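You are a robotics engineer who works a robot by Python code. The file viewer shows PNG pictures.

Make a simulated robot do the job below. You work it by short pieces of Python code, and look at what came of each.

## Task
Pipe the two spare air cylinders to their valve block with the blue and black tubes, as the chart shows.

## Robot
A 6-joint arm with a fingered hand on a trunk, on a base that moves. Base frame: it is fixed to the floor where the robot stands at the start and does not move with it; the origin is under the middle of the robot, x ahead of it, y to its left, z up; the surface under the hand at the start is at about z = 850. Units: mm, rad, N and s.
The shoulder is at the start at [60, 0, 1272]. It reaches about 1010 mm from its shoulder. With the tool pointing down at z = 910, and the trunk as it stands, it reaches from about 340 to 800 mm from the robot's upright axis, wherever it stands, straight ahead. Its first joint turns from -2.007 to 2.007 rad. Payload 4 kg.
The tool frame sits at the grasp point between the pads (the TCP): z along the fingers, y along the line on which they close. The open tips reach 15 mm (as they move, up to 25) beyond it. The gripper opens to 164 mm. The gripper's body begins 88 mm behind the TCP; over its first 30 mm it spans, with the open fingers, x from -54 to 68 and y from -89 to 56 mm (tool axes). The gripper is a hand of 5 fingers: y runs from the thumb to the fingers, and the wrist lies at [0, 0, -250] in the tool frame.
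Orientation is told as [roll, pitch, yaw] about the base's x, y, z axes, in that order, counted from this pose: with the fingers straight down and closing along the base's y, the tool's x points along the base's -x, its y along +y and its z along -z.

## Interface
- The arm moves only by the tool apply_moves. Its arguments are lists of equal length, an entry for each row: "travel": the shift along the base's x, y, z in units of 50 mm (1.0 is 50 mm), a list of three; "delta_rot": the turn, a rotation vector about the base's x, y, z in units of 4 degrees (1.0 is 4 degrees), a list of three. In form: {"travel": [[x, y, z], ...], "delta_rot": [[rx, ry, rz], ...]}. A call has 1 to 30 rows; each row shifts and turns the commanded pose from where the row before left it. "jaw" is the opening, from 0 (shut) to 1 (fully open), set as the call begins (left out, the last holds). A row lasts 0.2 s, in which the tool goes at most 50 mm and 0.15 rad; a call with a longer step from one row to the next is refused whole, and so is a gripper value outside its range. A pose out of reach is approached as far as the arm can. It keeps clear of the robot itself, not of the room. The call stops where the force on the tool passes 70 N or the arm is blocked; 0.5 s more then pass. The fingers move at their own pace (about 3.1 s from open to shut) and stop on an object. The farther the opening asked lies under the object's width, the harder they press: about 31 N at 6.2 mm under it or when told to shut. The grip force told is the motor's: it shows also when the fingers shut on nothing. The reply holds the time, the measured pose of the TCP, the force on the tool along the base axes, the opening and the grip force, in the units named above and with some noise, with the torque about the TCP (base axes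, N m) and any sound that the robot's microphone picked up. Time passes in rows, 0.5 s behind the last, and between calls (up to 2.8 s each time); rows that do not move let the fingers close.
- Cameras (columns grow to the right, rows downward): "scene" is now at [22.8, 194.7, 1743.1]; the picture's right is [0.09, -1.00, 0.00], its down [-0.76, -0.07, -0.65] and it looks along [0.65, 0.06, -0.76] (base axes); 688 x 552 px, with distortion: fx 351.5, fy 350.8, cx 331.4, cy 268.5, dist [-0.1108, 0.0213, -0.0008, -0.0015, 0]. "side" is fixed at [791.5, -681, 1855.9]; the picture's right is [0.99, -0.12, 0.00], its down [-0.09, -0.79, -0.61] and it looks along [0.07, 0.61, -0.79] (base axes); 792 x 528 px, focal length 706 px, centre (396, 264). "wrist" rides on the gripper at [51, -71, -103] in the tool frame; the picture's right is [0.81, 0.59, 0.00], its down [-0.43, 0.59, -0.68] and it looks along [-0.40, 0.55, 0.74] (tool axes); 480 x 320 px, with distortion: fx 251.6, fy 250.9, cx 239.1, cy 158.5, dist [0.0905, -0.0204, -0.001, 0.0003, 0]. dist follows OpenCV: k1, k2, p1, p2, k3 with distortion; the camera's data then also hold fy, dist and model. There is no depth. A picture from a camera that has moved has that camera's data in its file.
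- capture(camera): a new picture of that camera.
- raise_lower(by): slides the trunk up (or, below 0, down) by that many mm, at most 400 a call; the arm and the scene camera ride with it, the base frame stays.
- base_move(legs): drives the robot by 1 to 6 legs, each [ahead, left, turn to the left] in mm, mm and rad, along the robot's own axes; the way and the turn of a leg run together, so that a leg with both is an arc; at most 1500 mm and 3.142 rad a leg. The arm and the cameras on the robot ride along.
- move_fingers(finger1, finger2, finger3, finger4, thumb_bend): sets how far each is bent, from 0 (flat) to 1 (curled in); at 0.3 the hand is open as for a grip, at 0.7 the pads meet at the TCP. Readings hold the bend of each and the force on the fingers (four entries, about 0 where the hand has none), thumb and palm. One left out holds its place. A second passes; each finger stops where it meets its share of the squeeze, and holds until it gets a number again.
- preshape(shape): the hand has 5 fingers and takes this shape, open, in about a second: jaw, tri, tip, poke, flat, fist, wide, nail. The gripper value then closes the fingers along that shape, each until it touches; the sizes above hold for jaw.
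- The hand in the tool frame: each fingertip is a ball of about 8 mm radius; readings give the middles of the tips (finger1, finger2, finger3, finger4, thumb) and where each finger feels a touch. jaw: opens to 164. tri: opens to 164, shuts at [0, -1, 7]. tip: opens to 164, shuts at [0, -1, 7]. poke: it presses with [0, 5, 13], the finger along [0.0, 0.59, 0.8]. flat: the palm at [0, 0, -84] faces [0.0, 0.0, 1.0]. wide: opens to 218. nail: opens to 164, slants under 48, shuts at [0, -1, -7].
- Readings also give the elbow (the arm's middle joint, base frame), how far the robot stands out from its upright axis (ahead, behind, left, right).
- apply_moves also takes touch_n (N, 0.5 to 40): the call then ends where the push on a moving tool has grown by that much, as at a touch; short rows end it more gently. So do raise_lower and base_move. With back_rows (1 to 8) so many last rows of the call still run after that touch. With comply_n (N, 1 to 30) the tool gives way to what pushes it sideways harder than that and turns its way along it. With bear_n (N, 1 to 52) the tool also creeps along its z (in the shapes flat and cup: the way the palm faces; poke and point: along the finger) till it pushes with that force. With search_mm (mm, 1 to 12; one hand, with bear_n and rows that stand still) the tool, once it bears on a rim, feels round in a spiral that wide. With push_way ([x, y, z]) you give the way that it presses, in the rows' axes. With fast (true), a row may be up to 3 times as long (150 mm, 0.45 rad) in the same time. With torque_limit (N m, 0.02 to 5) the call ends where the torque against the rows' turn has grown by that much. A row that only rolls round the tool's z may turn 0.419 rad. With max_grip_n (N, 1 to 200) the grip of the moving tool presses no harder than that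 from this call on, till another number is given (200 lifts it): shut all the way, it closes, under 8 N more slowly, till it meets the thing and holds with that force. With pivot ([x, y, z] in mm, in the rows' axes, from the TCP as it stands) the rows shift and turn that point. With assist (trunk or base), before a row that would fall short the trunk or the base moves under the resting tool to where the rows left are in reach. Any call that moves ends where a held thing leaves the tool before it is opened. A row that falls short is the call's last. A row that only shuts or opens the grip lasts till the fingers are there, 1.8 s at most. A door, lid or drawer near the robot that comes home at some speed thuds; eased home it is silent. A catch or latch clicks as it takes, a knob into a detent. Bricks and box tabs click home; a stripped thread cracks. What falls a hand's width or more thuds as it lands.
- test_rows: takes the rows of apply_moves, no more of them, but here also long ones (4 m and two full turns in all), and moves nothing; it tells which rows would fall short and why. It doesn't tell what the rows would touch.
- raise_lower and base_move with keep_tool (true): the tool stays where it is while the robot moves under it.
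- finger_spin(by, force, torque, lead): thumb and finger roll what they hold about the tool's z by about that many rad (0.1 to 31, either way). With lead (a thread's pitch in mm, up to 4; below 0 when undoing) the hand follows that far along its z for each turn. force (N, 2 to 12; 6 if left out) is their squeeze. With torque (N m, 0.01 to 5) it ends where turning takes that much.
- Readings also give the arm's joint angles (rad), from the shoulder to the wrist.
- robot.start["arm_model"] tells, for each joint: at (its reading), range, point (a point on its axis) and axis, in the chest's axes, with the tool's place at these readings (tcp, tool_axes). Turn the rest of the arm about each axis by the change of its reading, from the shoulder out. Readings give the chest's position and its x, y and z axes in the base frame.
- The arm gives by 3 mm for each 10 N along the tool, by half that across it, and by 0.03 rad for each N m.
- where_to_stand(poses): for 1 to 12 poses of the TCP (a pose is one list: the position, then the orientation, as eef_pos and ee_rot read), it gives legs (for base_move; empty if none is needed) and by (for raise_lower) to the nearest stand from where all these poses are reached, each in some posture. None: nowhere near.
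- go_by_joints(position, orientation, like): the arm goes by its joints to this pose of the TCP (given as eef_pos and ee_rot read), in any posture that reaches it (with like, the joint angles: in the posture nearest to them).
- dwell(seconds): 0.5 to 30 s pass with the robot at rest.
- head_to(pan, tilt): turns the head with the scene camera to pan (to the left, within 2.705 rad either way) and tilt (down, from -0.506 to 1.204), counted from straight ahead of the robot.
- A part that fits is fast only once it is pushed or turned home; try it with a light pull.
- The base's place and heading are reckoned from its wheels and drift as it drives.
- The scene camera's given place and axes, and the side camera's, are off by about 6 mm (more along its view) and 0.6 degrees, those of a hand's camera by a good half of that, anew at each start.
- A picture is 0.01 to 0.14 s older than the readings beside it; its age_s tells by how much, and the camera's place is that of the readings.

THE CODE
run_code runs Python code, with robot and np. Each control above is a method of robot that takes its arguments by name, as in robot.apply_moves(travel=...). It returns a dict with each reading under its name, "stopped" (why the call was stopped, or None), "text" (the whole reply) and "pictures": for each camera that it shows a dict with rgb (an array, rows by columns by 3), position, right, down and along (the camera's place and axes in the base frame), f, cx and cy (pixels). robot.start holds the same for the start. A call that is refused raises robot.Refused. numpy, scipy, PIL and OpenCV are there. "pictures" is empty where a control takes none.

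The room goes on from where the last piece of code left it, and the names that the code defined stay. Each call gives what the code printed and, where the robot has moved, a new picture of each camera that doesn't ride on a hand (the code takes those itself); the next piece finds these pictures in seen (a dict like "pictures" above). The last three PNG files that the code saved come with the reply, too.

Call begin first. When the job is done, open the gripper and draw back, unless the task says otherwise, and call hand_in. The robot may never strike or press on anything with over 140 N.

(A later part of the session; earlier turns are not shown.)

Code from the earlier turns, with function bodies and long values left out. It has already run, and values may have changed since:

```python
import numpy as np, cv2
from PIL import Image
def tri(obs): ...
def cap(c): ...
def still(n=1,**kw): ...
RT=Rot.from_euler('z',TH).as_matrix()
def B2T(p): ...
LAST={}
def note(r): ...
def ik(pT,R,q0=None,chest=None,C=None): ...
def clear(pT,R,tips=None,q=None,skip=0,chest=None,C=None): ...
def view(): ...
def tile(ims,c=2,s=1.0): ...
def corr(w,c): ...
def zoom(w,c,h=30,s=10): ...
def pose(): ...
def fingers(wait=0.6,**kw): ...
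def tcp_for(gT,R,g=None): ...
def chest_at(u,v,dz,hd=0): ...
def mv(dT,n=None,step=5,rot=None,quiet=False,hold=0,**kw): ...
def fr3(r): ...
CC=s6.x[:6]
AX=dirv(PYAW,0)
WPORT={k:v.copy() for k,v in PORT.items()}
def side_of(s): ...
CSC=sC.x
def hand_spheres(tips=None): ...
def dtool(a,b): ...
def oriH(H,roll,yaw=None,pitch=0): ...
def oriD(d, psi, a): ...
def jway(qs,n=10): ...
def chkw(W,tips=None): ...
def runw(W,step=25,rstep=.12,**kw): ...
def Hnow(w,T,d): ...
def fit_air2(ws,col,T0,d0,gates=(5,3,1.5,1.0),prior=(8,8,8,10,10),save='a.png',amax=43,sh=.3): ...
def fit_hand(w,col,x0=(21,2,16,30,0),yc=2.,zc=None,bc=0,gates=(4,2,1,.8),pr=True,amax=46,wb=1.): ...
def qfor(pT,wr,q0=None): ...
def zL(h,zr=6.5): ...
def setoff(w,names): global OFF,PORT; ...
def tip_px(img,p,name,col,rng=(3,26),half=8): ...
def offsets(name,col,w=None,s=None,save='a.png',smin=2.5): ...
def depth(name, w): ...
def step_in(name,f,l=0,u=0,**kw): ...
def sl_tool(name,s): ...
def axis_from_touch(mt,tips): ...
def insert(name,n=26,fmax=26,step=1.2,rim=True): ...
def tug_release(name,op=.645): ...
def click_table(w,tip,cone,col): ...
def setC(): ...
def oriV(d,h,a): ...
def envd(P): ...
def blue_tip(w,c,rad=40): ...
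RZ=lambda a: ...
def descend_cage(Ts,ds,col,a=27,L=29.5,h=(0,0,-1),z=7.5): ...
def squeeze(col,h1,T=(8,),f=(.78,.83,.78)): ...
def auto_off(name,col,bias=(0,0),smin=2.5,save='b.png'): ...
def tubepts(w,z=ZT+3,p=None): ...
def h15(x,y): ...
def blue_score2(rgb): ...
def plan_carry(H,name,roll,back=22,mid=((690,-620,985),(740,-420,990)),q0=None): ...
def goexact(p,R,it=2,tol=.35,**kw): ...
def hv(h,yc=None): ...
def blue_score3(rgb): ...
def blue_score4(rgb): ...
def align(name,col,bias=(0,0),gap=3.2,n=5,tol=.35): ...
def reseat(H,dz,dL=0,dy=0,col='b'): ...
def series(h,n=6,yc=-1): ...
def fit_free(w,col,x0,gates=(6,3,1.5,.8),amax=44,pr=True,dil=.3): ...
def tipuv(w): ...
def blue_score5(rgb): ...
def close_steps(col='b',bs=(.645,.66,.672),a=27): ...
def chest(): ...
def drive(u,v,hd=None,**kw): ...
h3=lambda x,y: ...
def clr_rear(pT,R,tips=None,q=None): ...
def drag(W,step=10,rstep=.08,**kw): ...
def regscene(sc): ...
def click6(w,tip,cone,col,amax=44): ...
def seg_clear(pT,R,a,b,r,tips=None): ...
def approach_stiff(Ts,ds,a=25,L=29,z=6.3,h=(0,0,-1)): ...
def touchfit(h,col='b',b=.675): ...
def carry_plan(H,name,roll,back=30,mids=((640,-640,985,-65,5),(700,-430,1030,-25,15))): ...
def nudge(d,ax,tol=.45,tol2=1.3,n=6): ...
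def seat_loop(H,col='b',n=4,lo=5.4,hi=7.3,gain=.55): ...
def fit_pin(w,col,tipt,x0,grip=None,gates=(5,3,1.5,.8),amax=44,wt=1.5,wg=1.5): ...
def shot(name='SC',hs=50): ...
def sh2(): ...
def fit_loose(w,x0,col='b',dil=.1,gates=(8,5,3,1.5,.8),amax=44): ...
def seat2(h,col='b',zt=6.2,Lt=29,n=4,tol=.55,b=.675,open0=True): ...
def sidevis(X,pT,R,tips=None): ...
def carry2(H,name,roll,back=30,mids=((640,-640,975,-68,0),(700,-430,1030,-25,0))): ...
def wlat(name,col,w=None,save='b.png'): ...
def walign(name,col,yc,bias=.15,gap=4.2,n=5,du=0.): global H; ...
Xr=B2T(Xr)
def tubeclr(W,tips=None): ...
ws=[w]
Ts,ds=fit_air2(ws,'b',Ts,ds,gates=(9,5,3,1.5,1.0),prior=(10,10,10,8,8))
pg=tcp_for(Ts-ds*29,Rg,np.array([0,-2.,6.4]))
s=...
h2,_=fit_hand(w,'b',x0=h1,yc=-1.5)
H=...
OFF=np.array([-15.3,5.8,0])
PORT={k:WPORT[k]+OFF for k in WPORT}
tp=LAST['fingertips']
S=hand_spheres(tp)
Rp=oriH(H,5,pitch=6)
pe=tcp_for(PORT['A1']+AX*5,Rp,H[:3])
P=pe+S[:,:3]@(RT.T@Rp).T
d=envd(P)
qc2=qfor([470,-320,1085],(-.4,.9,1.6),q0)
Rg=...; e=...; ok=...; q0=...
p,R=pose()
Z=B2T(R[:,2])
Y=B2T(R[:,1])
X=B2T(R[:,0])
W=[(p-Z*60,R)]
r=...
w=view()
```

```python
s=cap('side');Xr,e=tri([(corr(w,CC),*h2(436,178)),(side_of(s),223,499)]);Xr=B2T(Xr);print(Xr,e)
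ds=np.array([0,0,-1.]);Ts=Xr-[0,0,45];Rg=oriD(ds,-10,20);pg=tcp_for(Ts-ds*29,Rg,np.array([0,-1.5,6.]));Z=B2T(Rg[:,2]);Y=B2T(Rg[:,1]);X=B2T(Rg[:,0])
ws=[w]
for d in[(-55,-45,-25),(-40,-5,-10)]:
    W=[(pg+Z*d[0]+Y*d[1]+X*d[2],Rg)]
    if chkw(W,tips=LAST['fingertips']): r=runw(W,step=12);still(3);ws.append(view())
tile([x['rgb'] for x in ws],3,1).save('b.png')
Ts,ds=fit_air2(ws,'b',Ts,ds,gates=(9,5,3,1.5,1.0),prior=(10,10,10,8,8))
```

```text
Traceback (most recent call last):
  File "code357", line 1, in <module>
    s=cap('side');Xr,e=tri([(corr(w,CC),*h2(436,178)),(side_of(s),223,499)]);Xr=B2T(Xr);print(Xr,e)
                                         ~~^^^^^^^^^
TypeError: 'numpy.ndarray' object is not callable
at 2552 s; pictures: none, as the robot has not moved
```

```python
def h2(x,y): return ((x+.5)/2-.5,(y+.5)/2-.5)
print([n for n in 'cap view pose state note goto gotip mv pm mf still fingers frep fr3 touches mean_touch ori oriN oriH oriD oriV RZ Hof Hnow zL tcp_for check clear chkw runw jway qfor qpose ik ik_all chest_at chest drive tri onz proj h2 h15 h3 zoom tile side_of corr fit_table click6 tubepts fit_air2 fit_hand fit_free depth meas rep snd drag nailpick dirv rob cau lsq basis rays trays axial'.split() if not callable(globals().get(n))])
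s=cap('side');Xr,e=tri([(corr(w,CC),*h2(436,178)),(side_of(s),223,499)]);Xr=B2T(Xr);print(Xr,e)
ds=np.array([0,0,-1.]);Ts=Xr-[0,0,45];Rg=oriD(ds,-10,20);pg=tcp_for(Ts-ds*29,Rg,np.array([0,-1.5,6.]));Z=B2T(Rg[:,2]);Y=B2T(Rg[:,1]);X=B2T(Rg[:,0])
ws=[w]
for d in[(-55,-45,-25),(-40,-5,-10)]:
    W=[(pg+Z*d[0]+Y*d[1]+X*d[2],Rg)]
    if chkw(W,tips=LAST['fingertips']): r=runw(W,step=12);still(3);ws.append(view())
tile([x['rgb'] for x in ws],3,1).save('b.png')
Ts,ds=fit_air2(ws,'b',Ts,ds,gates=(9,5,3,1.5,1.0),prior=(10,10,10,8,8))
```

```text
[]
[ 477.15 -320.69  652.64] [2.63, 2.63]
way {'table': 127, 'panel': 476, 'fit': 478, 'chart': 378, 'wall': 738} ikerr 0.0 margin 0.07 min|q5| 1.22 qend [-0.71  0.68  0.    2.46 -2.26  1.22  1.57]
at [ 425.  -355.2  680.2] F [ 0.2 -0.6  0.2] err [ 3.5 -0.2 -0.8] rot 0.33deg q [-0.71  0.68  0.    2.47 -2.27  1.23  1.58] 
way {'table': 127, 'panel': 464, 'fit': 470, 'chart': 364, 'wall': 723} ikerr 0.0 margin 0.14 min|q5| 1.19 qend [-0.77  0.76  0.    2.34 -2.19  1.19  1.53]
at [ 437.  -316.8  662.1] F [ 0.5 -0.   1. ] err [-0.4  0.4  0.4] rot 0.28deg q [-0.78  0.75  0.    2.34 -2.18  1.2   1.53] 
air: tip [ 471.9 -325.2  607.1] dir [-0.12 -0.01 -0.99] n [82, 79, 89] shift [ 0.1 -0.1  0.2 -0.   0.6  0.3 -0.1 -0.4 -0.4  0.2]
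at 2558 s; pictures: scene, side, b.png, a.png
```

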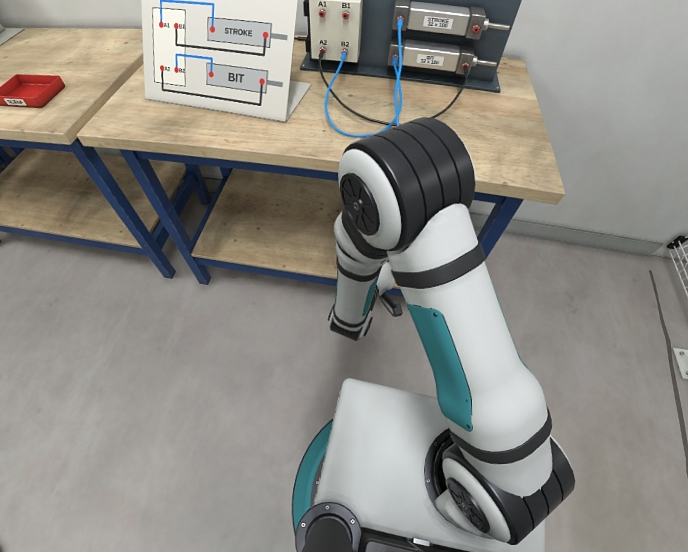

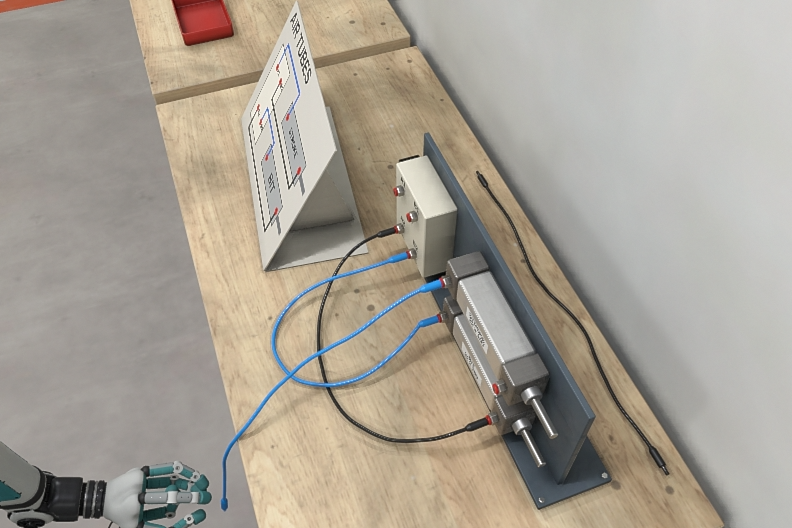

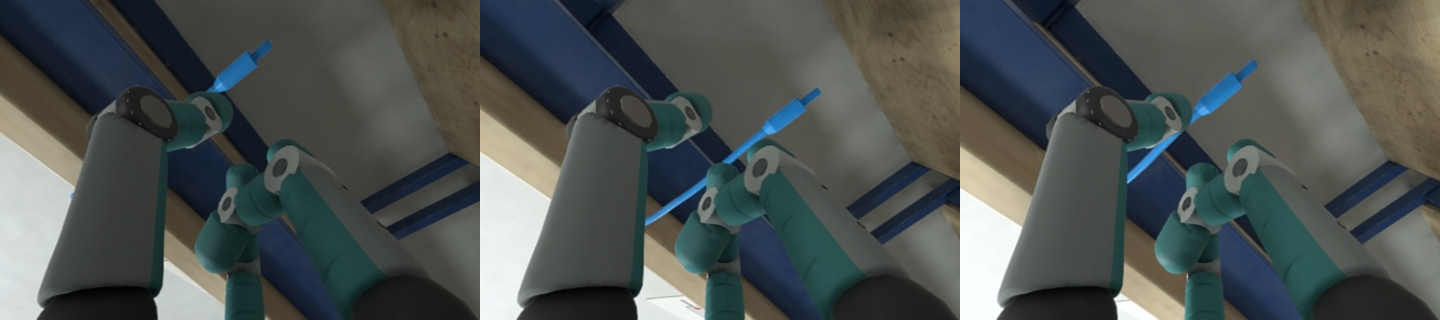

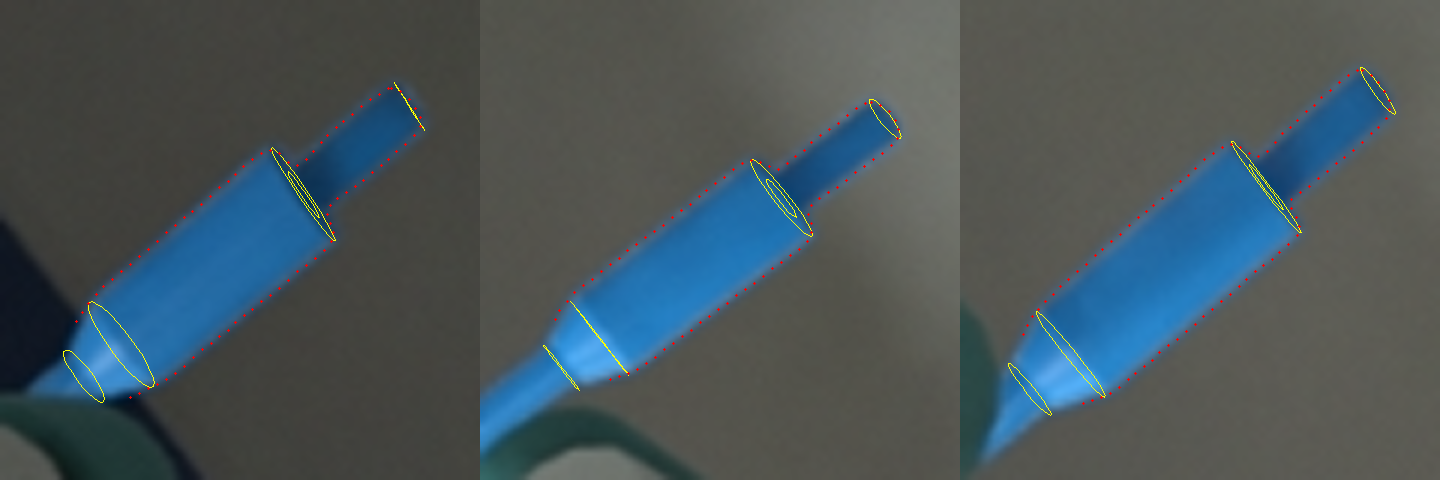

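```python
Rg=oriD(ds,-8,21);pg=tcp_for(Ts-ds*29,Rg,np.array([0,-1.3,5.2]));Z=B2T(Rg[:,2]);Y=B2T(Rg[:,1]);X=B2T(Rg[:,0])
W=[(pg-Z*25,Rg),(pg,Rg)]
if chkw(W,tips=LAST['fingertips']):
    r=runw(W[:1],step=8);still(2);w1=view();r=runw(W[1:],step=3);still(3);nudge(pg-pose()[0],Z,tol=.5,tol2=1.2,n=3)
    w=view();h0=Hnow(w,Ts,ds);print('pred',h0.round(1),zL(h0))
    h,im=fit_free(w,'b',h0,dil=.1);Image.fromarray(im).save('a.png');hh,_=fit_hand(w,'b',x0=h,yc=-1.5)
```

```text
way {'table': 120, 'panel': 435, 'fit': 448, 'chart': 355, 'wall': 682} ikerr 0.0 margin 0.23 min|q5| 1.01 qend [-0.66  0.75  0.    2.27 -2.28  1.01  1.44]
at [ 447.3 -320.4  648.3] F [ 0.2 -0.   0.3] err [-1.6 -1.1 -1.5] rot 0.34deg q [-0.7   0.7   0.    2.34 -2.25  1.02  1.45] 
at [ 470.2 -322.7  637.1] F [ 0.6 -0.  -0.5] err [-0.7  0.  -1.2] rot 0.34deg q [-0.66  0.76  0.    2.28 -2.28  1.02  1.44] 
nudge 1 left [-0.4 -0.  -0.1]
pred [27.4 -1.4 15.3 21.  -0.2] (np.float64(4.767341202401598), np.float64(28.726337967488554))
free: tip [26.5 -1.1 17.2] a 22.4 b 1.0 axis at x=0 [ 0.  -1.6  6.2] len 28.7 n 179 dil -0.01
in hand: tip [26.7 -1.2 17. ] a 21.3 b 0.4 axis at x=0 [ 0.  -1.4  6.6] len 28.7 n 189 dil -0.02
at 2565 s; pictures: scene, side, a.png
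```

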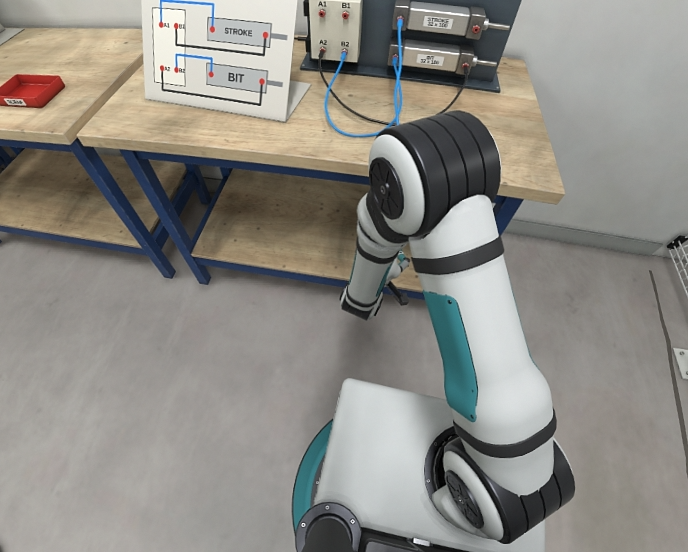

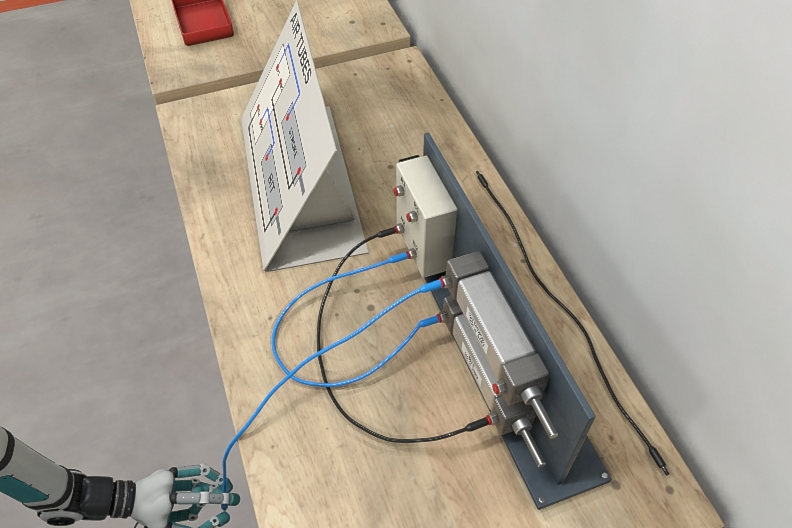

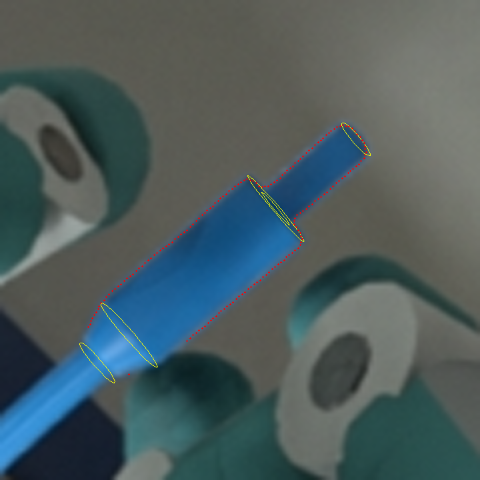

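```python
nudge(Z*1.0-X*.6,Z,tol=.45,tol2=1.3,n=3);w=view();hh,_=fit_hand(w,'b',x0=hh,yc=-1.5)
note(still(1,max_grip_n=12))
r=fingers(finger2=.664,finger3=.664,thumb_bend=.666,wait=1.2);fr3(r)
H,yc=squeeze('b',hh,T=(4,));print(zL(H),yc)
```

```text
nudge 2 left [0.1 0.4 1.3]
in hand: tip [27.  -1.2 14.8] a 21.3 b 0.5 axis at x=0 [ 0.  -1.5  4.3] len 28.9 n 186 dil -0.03
open 46.4 grip 0.1 tips [[9.7, 13.6, 7.0], [-10.2, 13.2, 5.4], [0.5, -15.9, 6.6]] ff [0.0, 0.1, 0.0, 0.0, 0.0, 0.1] F [-0.6  0.   0.7] []
open 47.0 grip 6.9 tips [[6.6, 10.1, 3.7], [-6.4, 8.3, 4.1], [0.2, -11.7, 8.3]] ff [0.0, 4.3, 3.7, 0.1, 6.0, 0.1] F [ 0.3 -0.6 -0.6] ['touch: [-, [5.4, 5.0, 5.5], [-4.7, 5.0, 3.2], -, [1.0, -7.1, 5.7]]']
in hand: tip [26.8  0.7 16.1] a 22.1 b 3.2 axis at x=0 [ 0.  -1.   5.2] len 29.0 n 99 dil -0.06
touch axis [[5.5, -0.1, 6.4], [-3.0, 0.7, 0.7], [1.6, -2.5, 3.6]] z at x=0 [4.1 1.9 2.9]
in hand: tip [26.8  0.7 16.3] a 22.5 b 3.4 axis at x=0 [ 0.  -1.   5.2] len 29.0 n 98 dil -0.12
open 47.0 grip 7.0 tips [[6.6, 10.1, 3.7], [-6.4, 8.3, 4.1], [0.2, -11.7, 8.3]] ff [0.0, 4.3, 3.7, 0.1, 6.0, 0.1] F [-0.3 -0.1 -1.3] ['touch: [-, [5.7, 5.4, 4.9], [-5.6, 5.1, 3.2], -, [0.8, -7.2, 6.2]]']
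(np.float64(5.190617404215651), np.float64(28.505018780953986)) -1.0291666666666663
at 2583 s; pictures: scene, side, a.png
```

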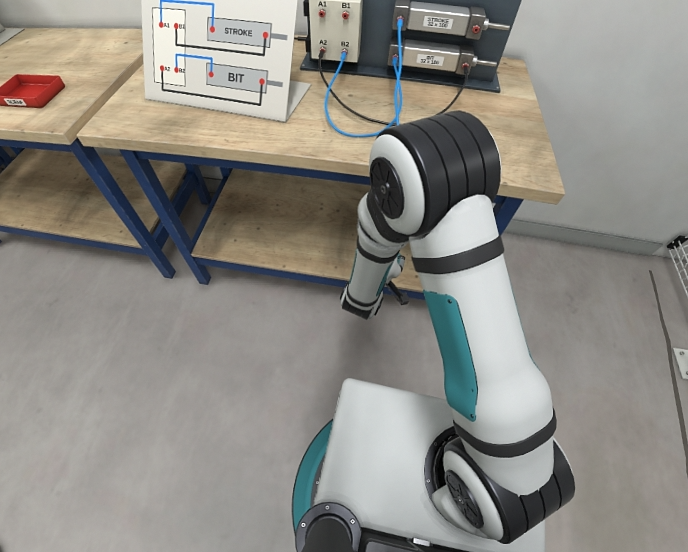

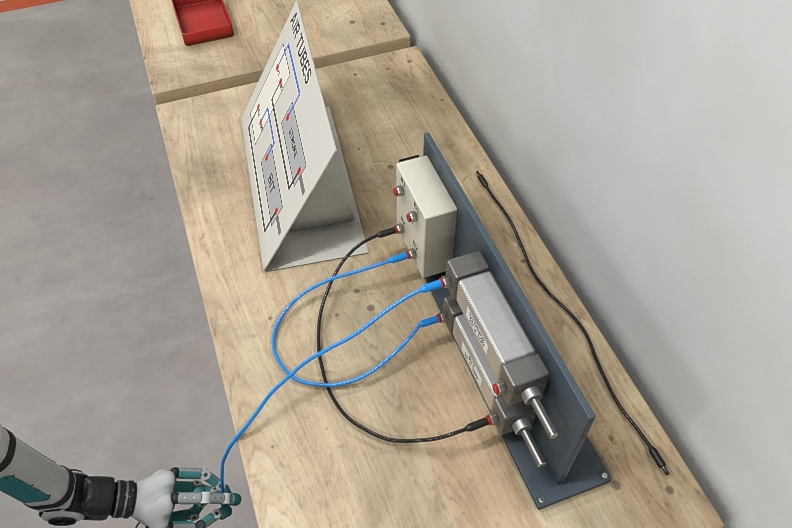

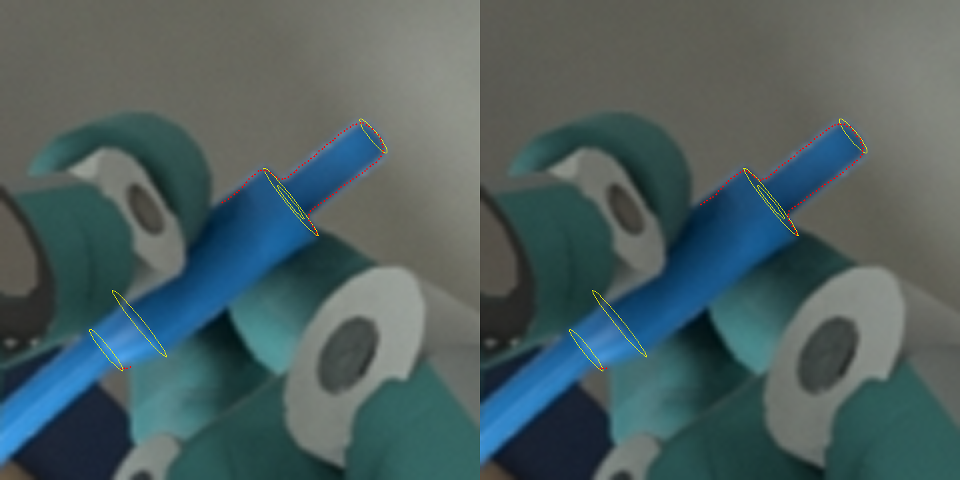

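```python
def hchk(tag=''):
    global H
    w=view();H,im=fit_hand(w,COL,x0=H,yc=yc,gates=(4,2,1.5,.8),wb=.4,pr=False);print(tag,'a %.1f b %.1f z %.1f L %.1f'%(H[3],H[4],*zL(H)),[LAST['finger forces'][j] for j in(1,2,3,4)]);return cv2.resize(im,(360,360))
COL='b';ims=[]
q0=np.array(LAST['joint angles']);qa=qfor([455,-330,720],(-1.9,.9,1.45),q0);qb=qfor([450,-335,810],(-1.3,.8,1.5),qa);qc=qfor([470,-335,890],(-.5,.8,1.6),qb)
ok=chkw(jway([q0,qa,qb,qc]),tips=LAST['fingertips'])
if ok:
  for a_,b_ in[(q0,qa),(qa,qb),(qb,qc)]:
    r=runw(jway([a_,b_]),step=12,rstep=.05);ims.append(hchk())
    if r['stopped'] or LAST['finger forces'][4]<3 or not 5<H[3]<42: break
  tile(ims,3).save('a.png')
```

```text
way {'table': 59, 'panel': 395, 'fit': 387, 'chart': 323, 'wall': 683} ikerr 0.0 margin 0.25 min|q5| 0.80 qend [-0.49  0.08  0.    1.98 -0.5   0.8   1.6 ]
at [ 455.1 -329.5  722.1] F [-0.  -0.1 -0.6] err [0.1 0.5 2.1] rot 0.19deg q [-0.72  0.47  0.    2.33 -1.9   0.9   1.45] 
 a 23.8 b 3.7 z 4.3 L 28.5 [4.5, 3.4, 0.1, 6.1]
at [ 449.4 -335.   810.1] F [ 0.4 -0.1 -1.1] err [-0.4  0.  -0.1] rot 0.50deg q [-0.69  0.2   0.    2.24 -1.3   0.8   1.5 ] 
 a 12.9 b -0.3 z 5.6 L 28.8 [4.8, 4.4, 0.1, 6.5]
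at [ 471.  -337.1  889.5] F [ 0.2  0.9 -0.7] err [-1.1 -2.  -0.3] rot 0.41deg q [-0.49  0.08  0.    1.99 -0.51  0.8   1.61] 
 a 18.2 b 0.6 z 5.2 L 28.5 [4.4, 5.0, 0.0, 5.6]
at 2600 s; pictures: scene, side, a.png
```

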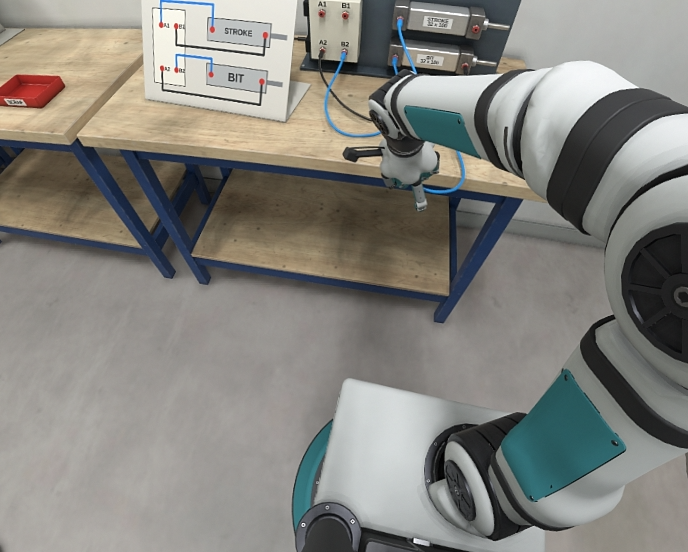

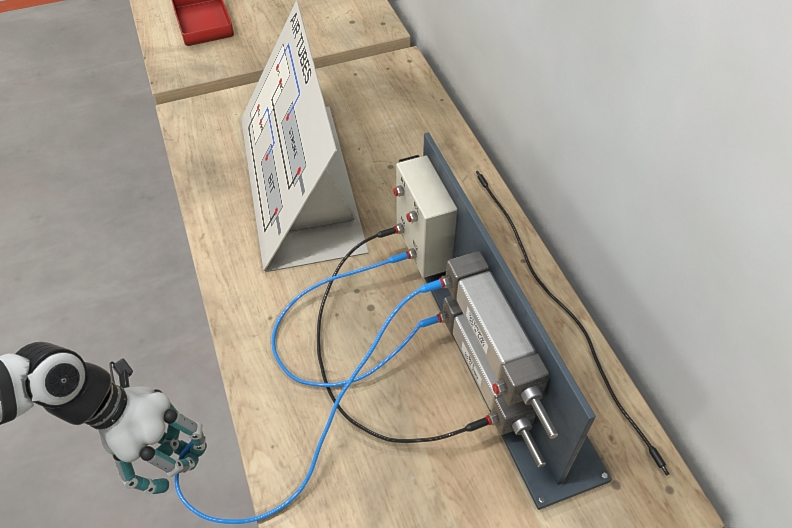

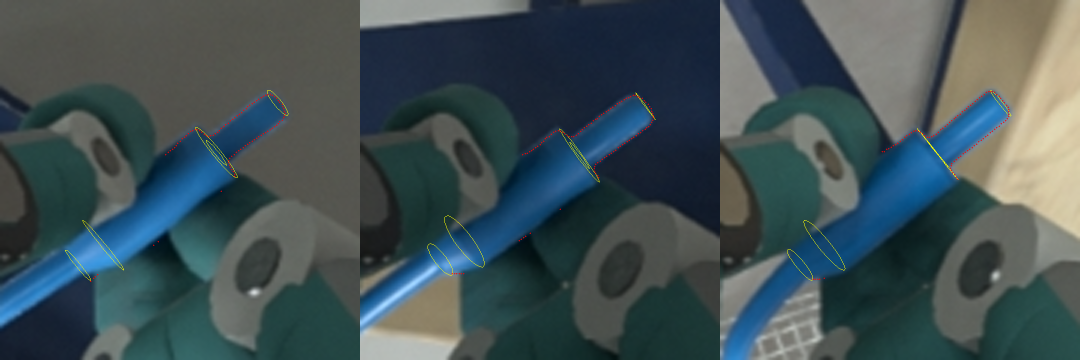

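```python
ims=[]
r=note(robot.raise_lower(by=65));r=note(robot.raise_lower(by=65));ims.append(hchk('raised'))
W=[(np.array([505,-385,1015.]),oriH(H,15,yaw=12))]
if 3<H[3]<42 and chkw(W,tips=LAST['fingertips']):
    r=runw(W,step=12,rstep=.05);ims.append(hchk('turned'))
    if 3<H[3]<42:
        r=drive(136,-300);ims.append(hchk('drove'));print(pose()[0])
        sc=cap('scene');o=regscene(sc)
tile(ims,3).save('a.png')
```

```text
raised a 22.6 b -0.0 z 8.8 L 15.0 [0.0, 0.1, 0.0, 3.1]
way {'table': 156, 'panel': 369, 'fit': 356, 'chart': 373, 'wall': 656} ikerr 0.0 margin 0.39 min|q5| 0.73 qend [-0.09  0.12  0.    1.94  0.43  0.75  1.24]
at [ 503.9 -387.2 1012.8] F [ 1.2  1.1 -0.3] err [-1.1 -2.2 -2.2] rot 0.07deg q [-0.09  0.11  0.    1.96  0.43  0.75  1.23] 
turned a 34.0 b -0.9 z 10.4 L 23.3 [0.0, 0.0, 0.0, 3.1]
chest [   8. -421. 1048.] hd -0.1 stopped in leg 1: the held thing left the tool; the commanded pose is now the measured one
drove a 34.0 b -0.0 z 10.3 L 23.3 [0.1, 0.0, 0.0, 0.0]
[ 599.07 -302.7  1014.05]
A1 [-18.3   2.8   0. ] 1.2
B1 [-16.9   2.9   0. ] 1.1
at 2615 s; pictures: scene, side, a.png
```

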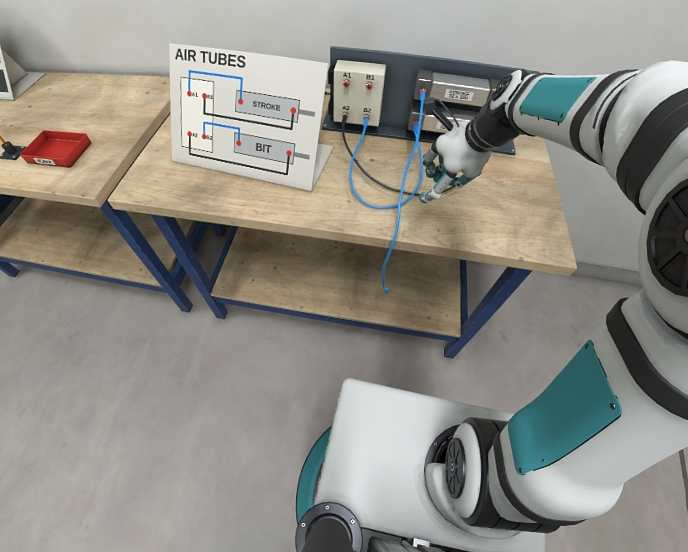

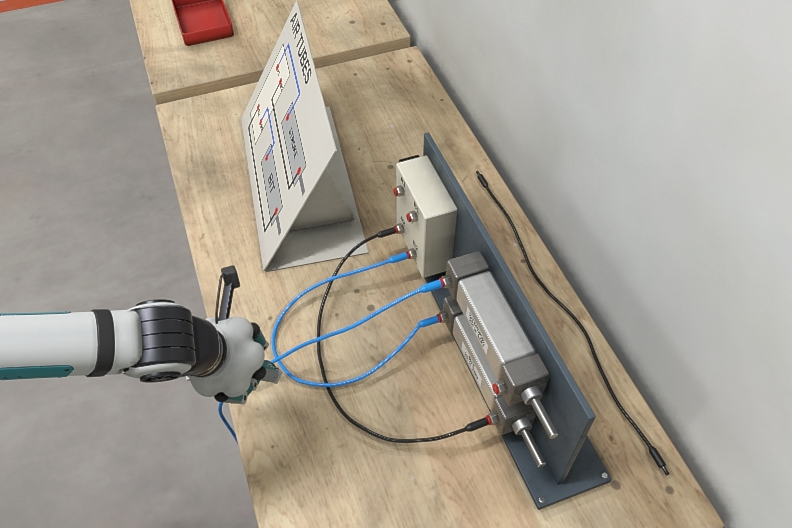

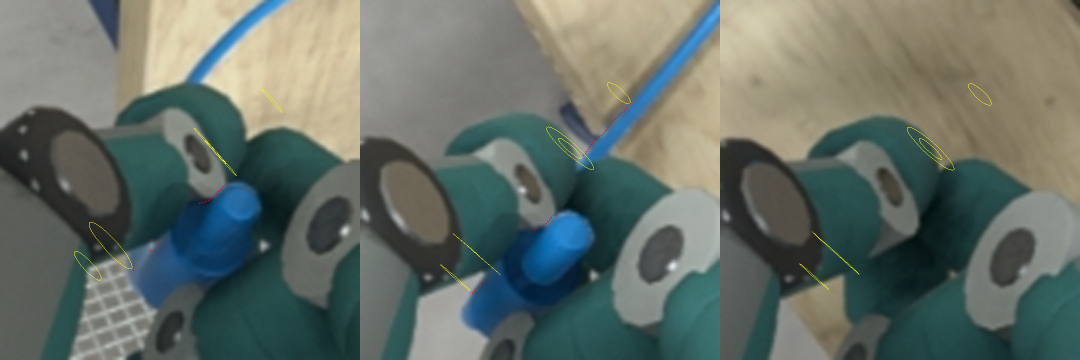

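```python
r=fingers(finger2=.63,finger3=.63,thumb_bend=.625,finger4=.46,wait=.5)
r=drive(-92,-490);note(robot.dwell(seconds=3))
sc=cap('scene');s=cap('side');Image.fromarray(np.hstack([zoom(sc,(368,262),40,8),zoom(s,(230,460),40,8)])).save('a.png');print(pose()[0],LAST['joint angles'])
```

```text
chest [ -90. -486. 1048.] hd -0.3 
[ 501.6  -370.48 1013.74] [-0.091, 0.108, 0.0, 1.957, 0.431, 0.747, 1.23]
at 2624 s; pictures: scene, side, a.png
```

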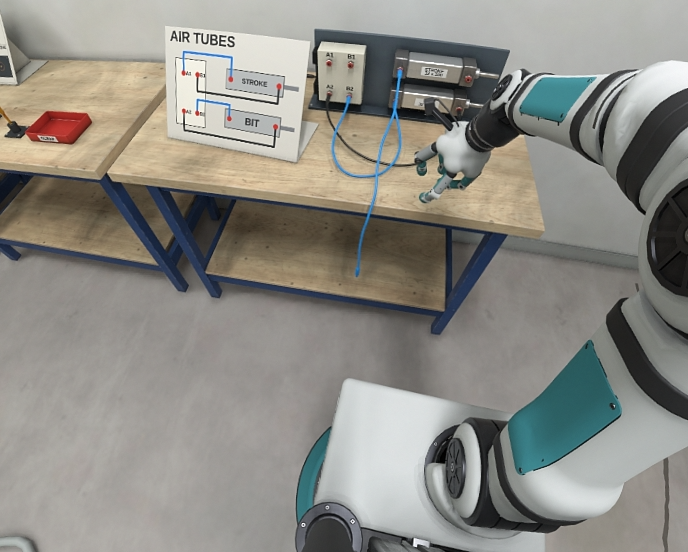

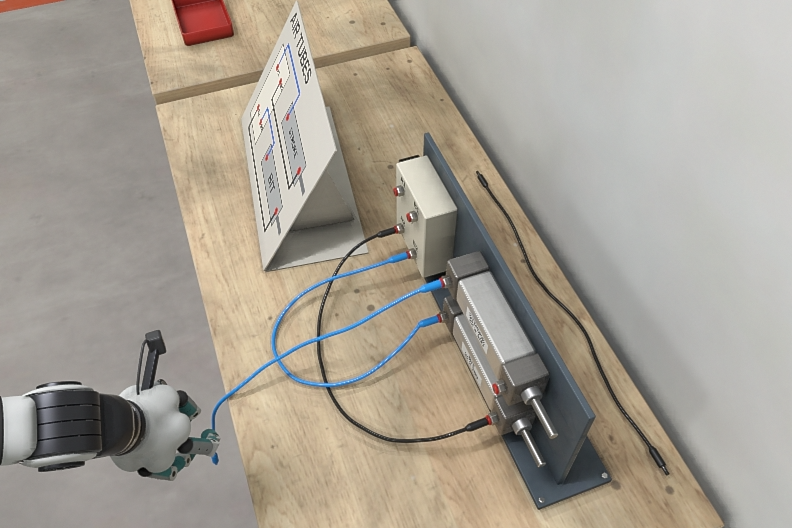

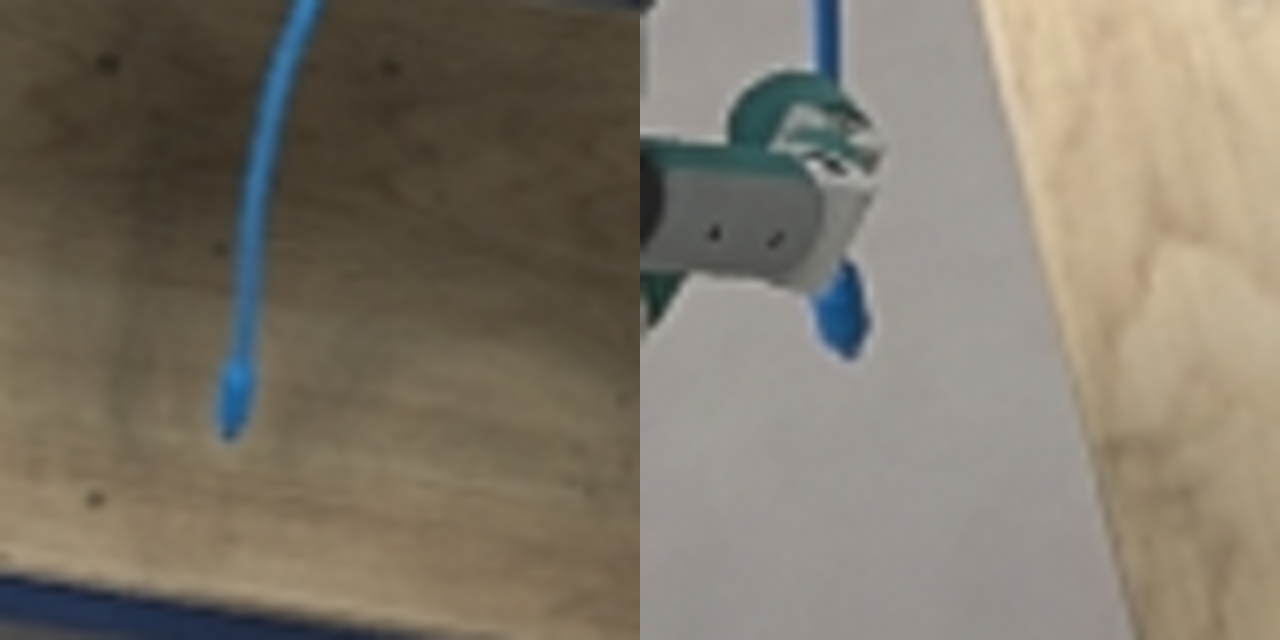

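```python
Xt,e=tri([(corr(sc,CSC),356.2,276.2),(side_of(s),215.8,464)]);Ts=B2T(Xt);print(Ts,e);ds=np.array([0,0,-1.])
TUBE=np.vstack([np.linspace([880,-247,1019],[535,Ts[1]-15,860],12),np.linspace([535,Ts[1]-15,860],[Ts[0]+8,Ts[1],780],6),np.linspace([Ts[0]+8,Ts[1],780],Ts,10)])
Rg=oriD(ds,-10,21);pg=tcp_for(Ts-ds*29,Rg,np.array([0,-1.5,6.]));Z=B2T(Rg[:,2]);Y=B2T(Rg[:,1]);X=B2T(Rg[:,0])
qe,e=ik(pg-Z*75,Rg,[-.95,.9,0,2.15,-1.95,1.25,1.5]);print(qe.round(2),e,ik(pg,Rg,qe))
q0=np.array(LAST['joint angles']);qa=qfor([420,-320,890],(-.8,.8,1.6),q0);qb=qfor([395,-300,760],(-1.55,.95,1.55),qa)
W=jway([q0,qa,qb,qe]);ok=chkw(W,tips=LAST['fingertips']);print(tubeclr(W))
if ok and tubeclr(W)>15:
    r=runw(W,step=25,rstep=.1);still(3);ws=[view()]
    for d in[(-55,-45,-25),(-42,-3,-10)]:
        W=[(pg+Z*d[0]+Y*d[1]+X*d[2],Rg)]
        if chkw(W,tips=LAST['fingertips']): r=runw(W,step=12);still(3);ws.append(view())
    tile([x['rgb'] for x in ws],3,1).save('b.png')
    Ts,ds=fit_air2(ws,'b',Ts,ds,gates=(9,5,3,1.5,1.0),prior=(10,10,10,8,8))
```

```text
[ 466.7  -232.48  604.61] [3.63, 3.63]
[-1.02  1.15  0.    2.02 -1.96  1.21  1.59] 1.399351203970519e-13 (array([-0.85,  1.24,  0.  ,  1.87, -2.11,  1.19,  1.54]), np.float64(2.672365201108891e-13))
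way {'table': 94, 'panel': 374, 'fit': 362, 'chart': 327, 'wall': 662} ikerr 0.0 margin 0.20 min|q5| 0.75 qend [-1.02  1.15  0.    2.02 -1.96  1.21  1.59]
46
at [ 391.6 -214.7  662.9] F [-0.3 -0.3  0.4] err [-0.9  3.2  0.3] rot 0.27deg q [-1.02  1.14  0.    2.02 -1.95  1.21  1.6 ] 
way {'table': 133, 'panel': 482, 'fit': 479, 'chart': 339, 'wall': 748} ikerr 0.0 margin 0.17 min|q5| 1.22 qend [-0.89  1.1   0.    2.13 -2.11  1.25  1.65]
at [ 412.3 -267.9  679.2] F [ 0.2  0.1 -0.7] err [ 0.4 -0.9  0.4] rot 0.27deg q [-0.88  1.09  0.    2.14 -2.12  1.25  1.66] 
way {'table': 133, 'panel': 472, 'fit': 473, 'chart': 320, 'wall': 734} ikerr 0.0 margin 0.18 min|q5| 1.20 qend [-0.93  1.16  0.    1.99 -2.05  1.2   1.57]
at [ 424.3 -225.8  658.5] F [0.7 0.4 0.1] err [-1.6  1.  -1.6] rot 0.54deg q [-0.93  1.16  0.    1.99 -2.04  1.21  1.57] 
air: tip [ 471.4 -234.1  601.4] dir [-0.06  0.03 -1.  ] n [72, 75, 83] shift [ 0.2 -0.8  0.  -0.3  0.7 -0.2  0.1  0.2  0.2  0.3]
at 2639 s; pictures: scene, side, b.png, a.png
```

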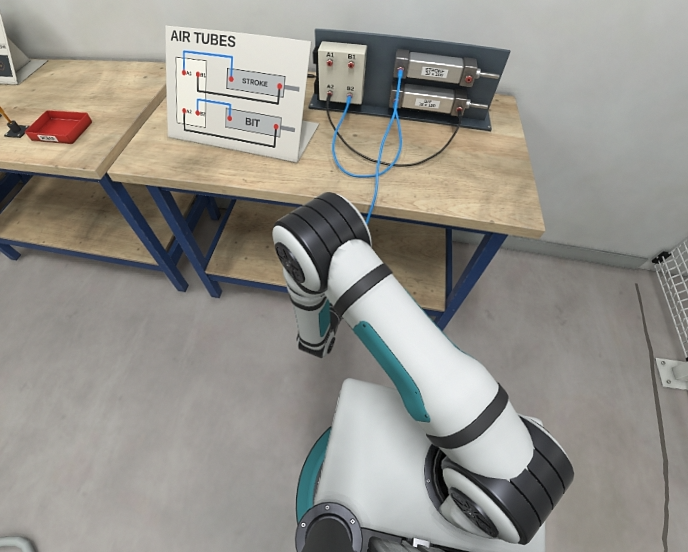

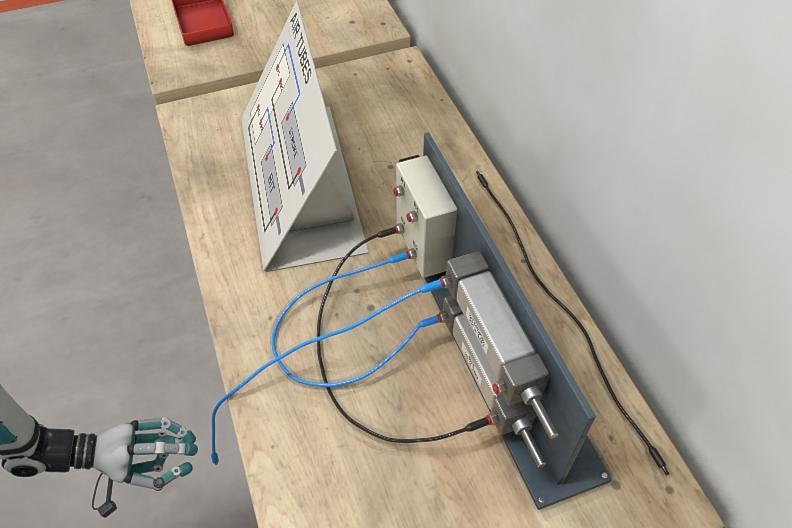

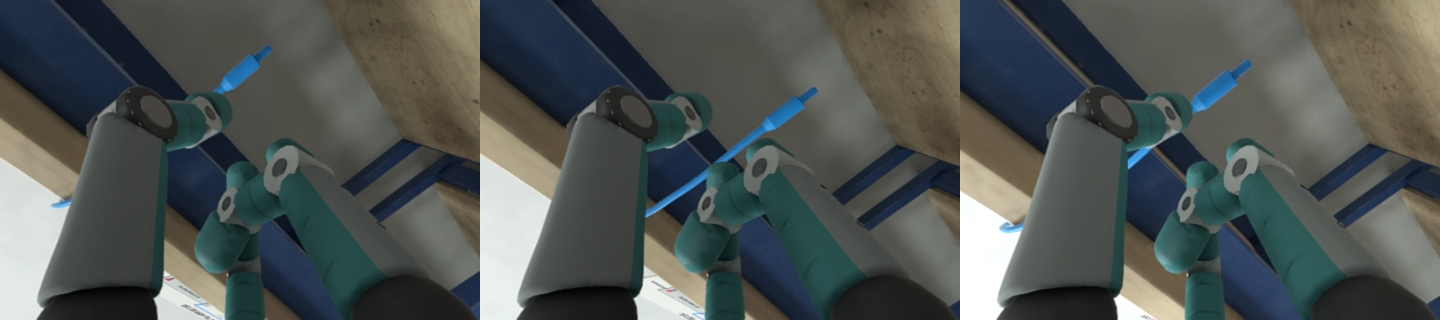

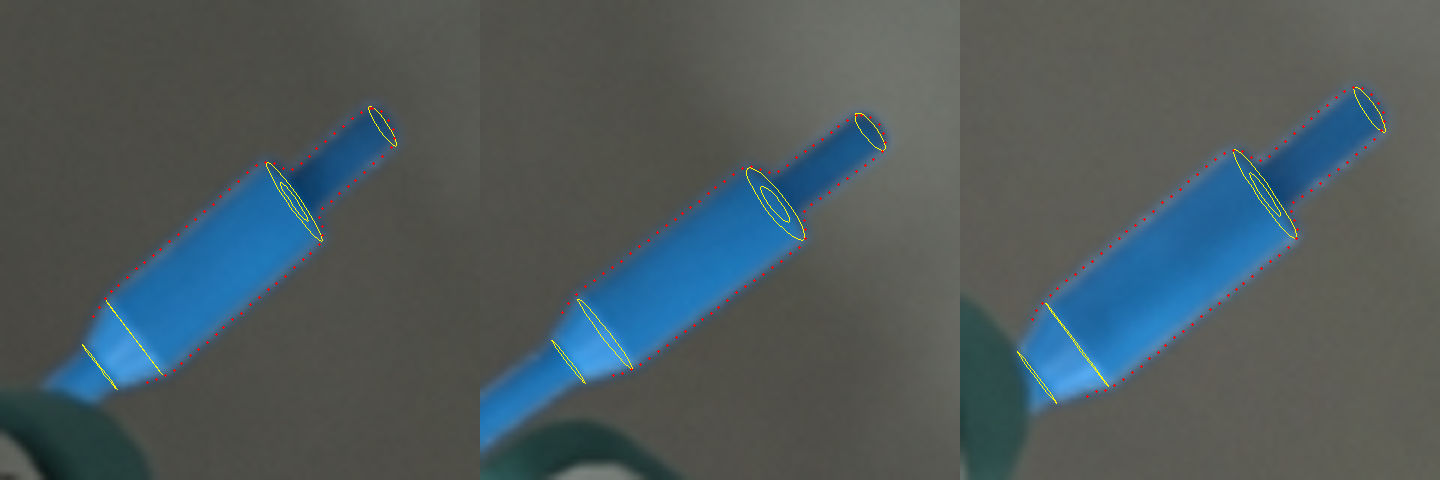

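```python
def centre_free(h,col,zt=5.0,Lt=29.3,n=4,tol=.45):
    for i in range(n):
        w=view();h,im=fit_hand(w,col,x0=h,yc=-1.5,gates=(5,3,1.5,.8));z_,L_=zL(h)
        if abs(z_-zt)<tol and abs(L_-Lt)<1.6: break
        R=pose()[1];a=np.radians(h[3]);perp=B2T(R@np.array([-np.sin(a),0,np.cos(a)]));axT=B2T(R@dtool(h[3],0))
        mv(perp*(z_-zt)*.65+axT*(L_-Lt)*.6*(abs(L_-Lt)>1),hold=4,quiet=True,step=1)
    Image.fromarray(im).save('b.png');return h
Rg=oriD(ds,-8,21);pg=tcp_for(Ts-ds*29,Rg,np.array([0,-1.3,4.5]));Z=B2T(Rg[:,2]);Y=B2T(Rg[:,1]);X=B2T(Rg[:,0])
W=[(pg-Z*25,Rg),(pg,Rg)]
if chkw(W,tips=LAST['fingertips']):
    r=runw(W[:1],step=8);still(2);r=runw(W[1:],step=3);still(3);nudge(pg-pose()[0],Z,tol=.5,tol2=1.2,n=3)
    w=view();h0=Hnow(w,Ts,ds);print('pred',h0.round(1),zL(h0))
    hh=centre_free(h0,'b');w=view();print('pred',Hnow(w,Ts,ds).round(1));fit_free(w,'b',hh,dil=.05)
    note(still(1,max_grip_n=22))
    r=fingers(finger2=.664,finger3=.664,thumb_bend=.666,wait=1.2);fr3(r)
    H,yc=squeeze('b',hh,T=(4,));print(zL(H),yc)
```

```text
way {'table': 126, 'panel': 438, 'fit': 446, 'chart': 307, 'wall': 686} ikerr 0.0 margin 0.22 min|q5| 1.12 qend [-0.8   1.2   0.    1.91 -2.21  1.12  1.57]
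at [ 447.6 -231.6  643.4] F [0.2 0.1 0.3] err [ 0.7 -1.2  0.7] rot 0.39deg q [-0.85  1.16  0.    1.97 -2.16  1.14  1.6 ] 
at [ 470.8 -233.9  633. ] F [ 0.1 -0.   0.4] err [ 1.5 -0.6  0.8] rot 0.16deg q [-0.8   1.2   0.    1.92 -2.21  1.12  1.57] 
nudge 2 left [-1.6  1.1 -0.4]
pred [28.2 -0.5 13.4 21.  -0. ] (np.float64(2.6307358169081976), np.float64(28.781501694512322))
in hand: tip [27.6 -1.2 12.1] a 21.8 b 0.8 axis at x=0 [ 0.  -1.6  1. ] len 29.8 n 183 dil 0.02
in hand: tip [27.3 -1.2 14.5] a 21.8 b 0.9 axis at x=0 [ 0.  -1.7  3.6] len 29.4 n 187 dil 0.04
in hand: tip [27.2 -1.2 14.5] a 21.8 b 0.8 axis at x=0 [ 0.  -1.6  3.6] len 29.3 n 184 dil 0.04
in hand: tip [27.1 -1.2 16.7] a 22.1 b 0.9 axis at x=0 [ 0.  -1.6  5.7] len 29.2 n 189 dil 0.02
pred [26.1  0.1 18.4 20.9 -0. ]
free: tip [27.3 -1.8 15.8] a 24.3 b 2.2 axis at x=0 [ 0.  -2.9  3.4] len 29.9 n 182 dil -0.05
open 45.9 grip 0.0 tips [[8.5, 13.4, 6.4], [-9.2, 13.0, 6.9], [0.4, -15.8, 6.9]] ff [0.0, 0.1, 0.0, 0.0, 0.0, 0.0] F [-0.2  0.4 -0.1] []
open 44.3 grip 18.2 tips [[6.1, 10.1, 4.0], [-5.8, 10.4, 5.9], [0.4, -8.3, 7.0]] ff [0.0, 10.7, 10.7, 0.1, 14.6, 0.0] F [-0.3  0.7 -0.3] ['touch: [-, [4.9, 8.5, 8.8], [-4.2, 8.3, 4.2], -, [-0.6, -4.1, 6.9]]']
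in hand: tip [25.7  2.3 22.7] a 10.3 b 0.5 axis at x=0 [ 0.  2. 18.] len 26.1 n 51 dil -0.07
touch axis [[4.1, 5.5, 12.7], [-1.0, 3.8, 3.5], [-0.0, 1.4, 7.2]] z at x=0 [12.   3.7  7.2]
in hand: tip [25.7  2.2 22.5] a 9.9 b 0.3 axis at x=0 [ 0.  2. 18.] len 26.1 n 51 dil -0.07
open 44.3 grip 18.0 tips [[6.1, 10.1, 4.0], [-5.8, 10.4, 5.9], [0.4, -8.3, 7.0]] ff [0.0, 10.7, 10.7, 0.0, 14.7, 0.1] F [-0.5 -0.9  0.7] ['touch: [-, [4.7, 8.3, 8.1], [-4.4, 8.0, 5.2], -, [-0.7, -3.7, 7.3]]']
(np.float64(17.955705077972098), np.float64(28.10355808276623)) 2.033333333333333
at 2670 s; pictures: scene, side, b.png, a.png
```

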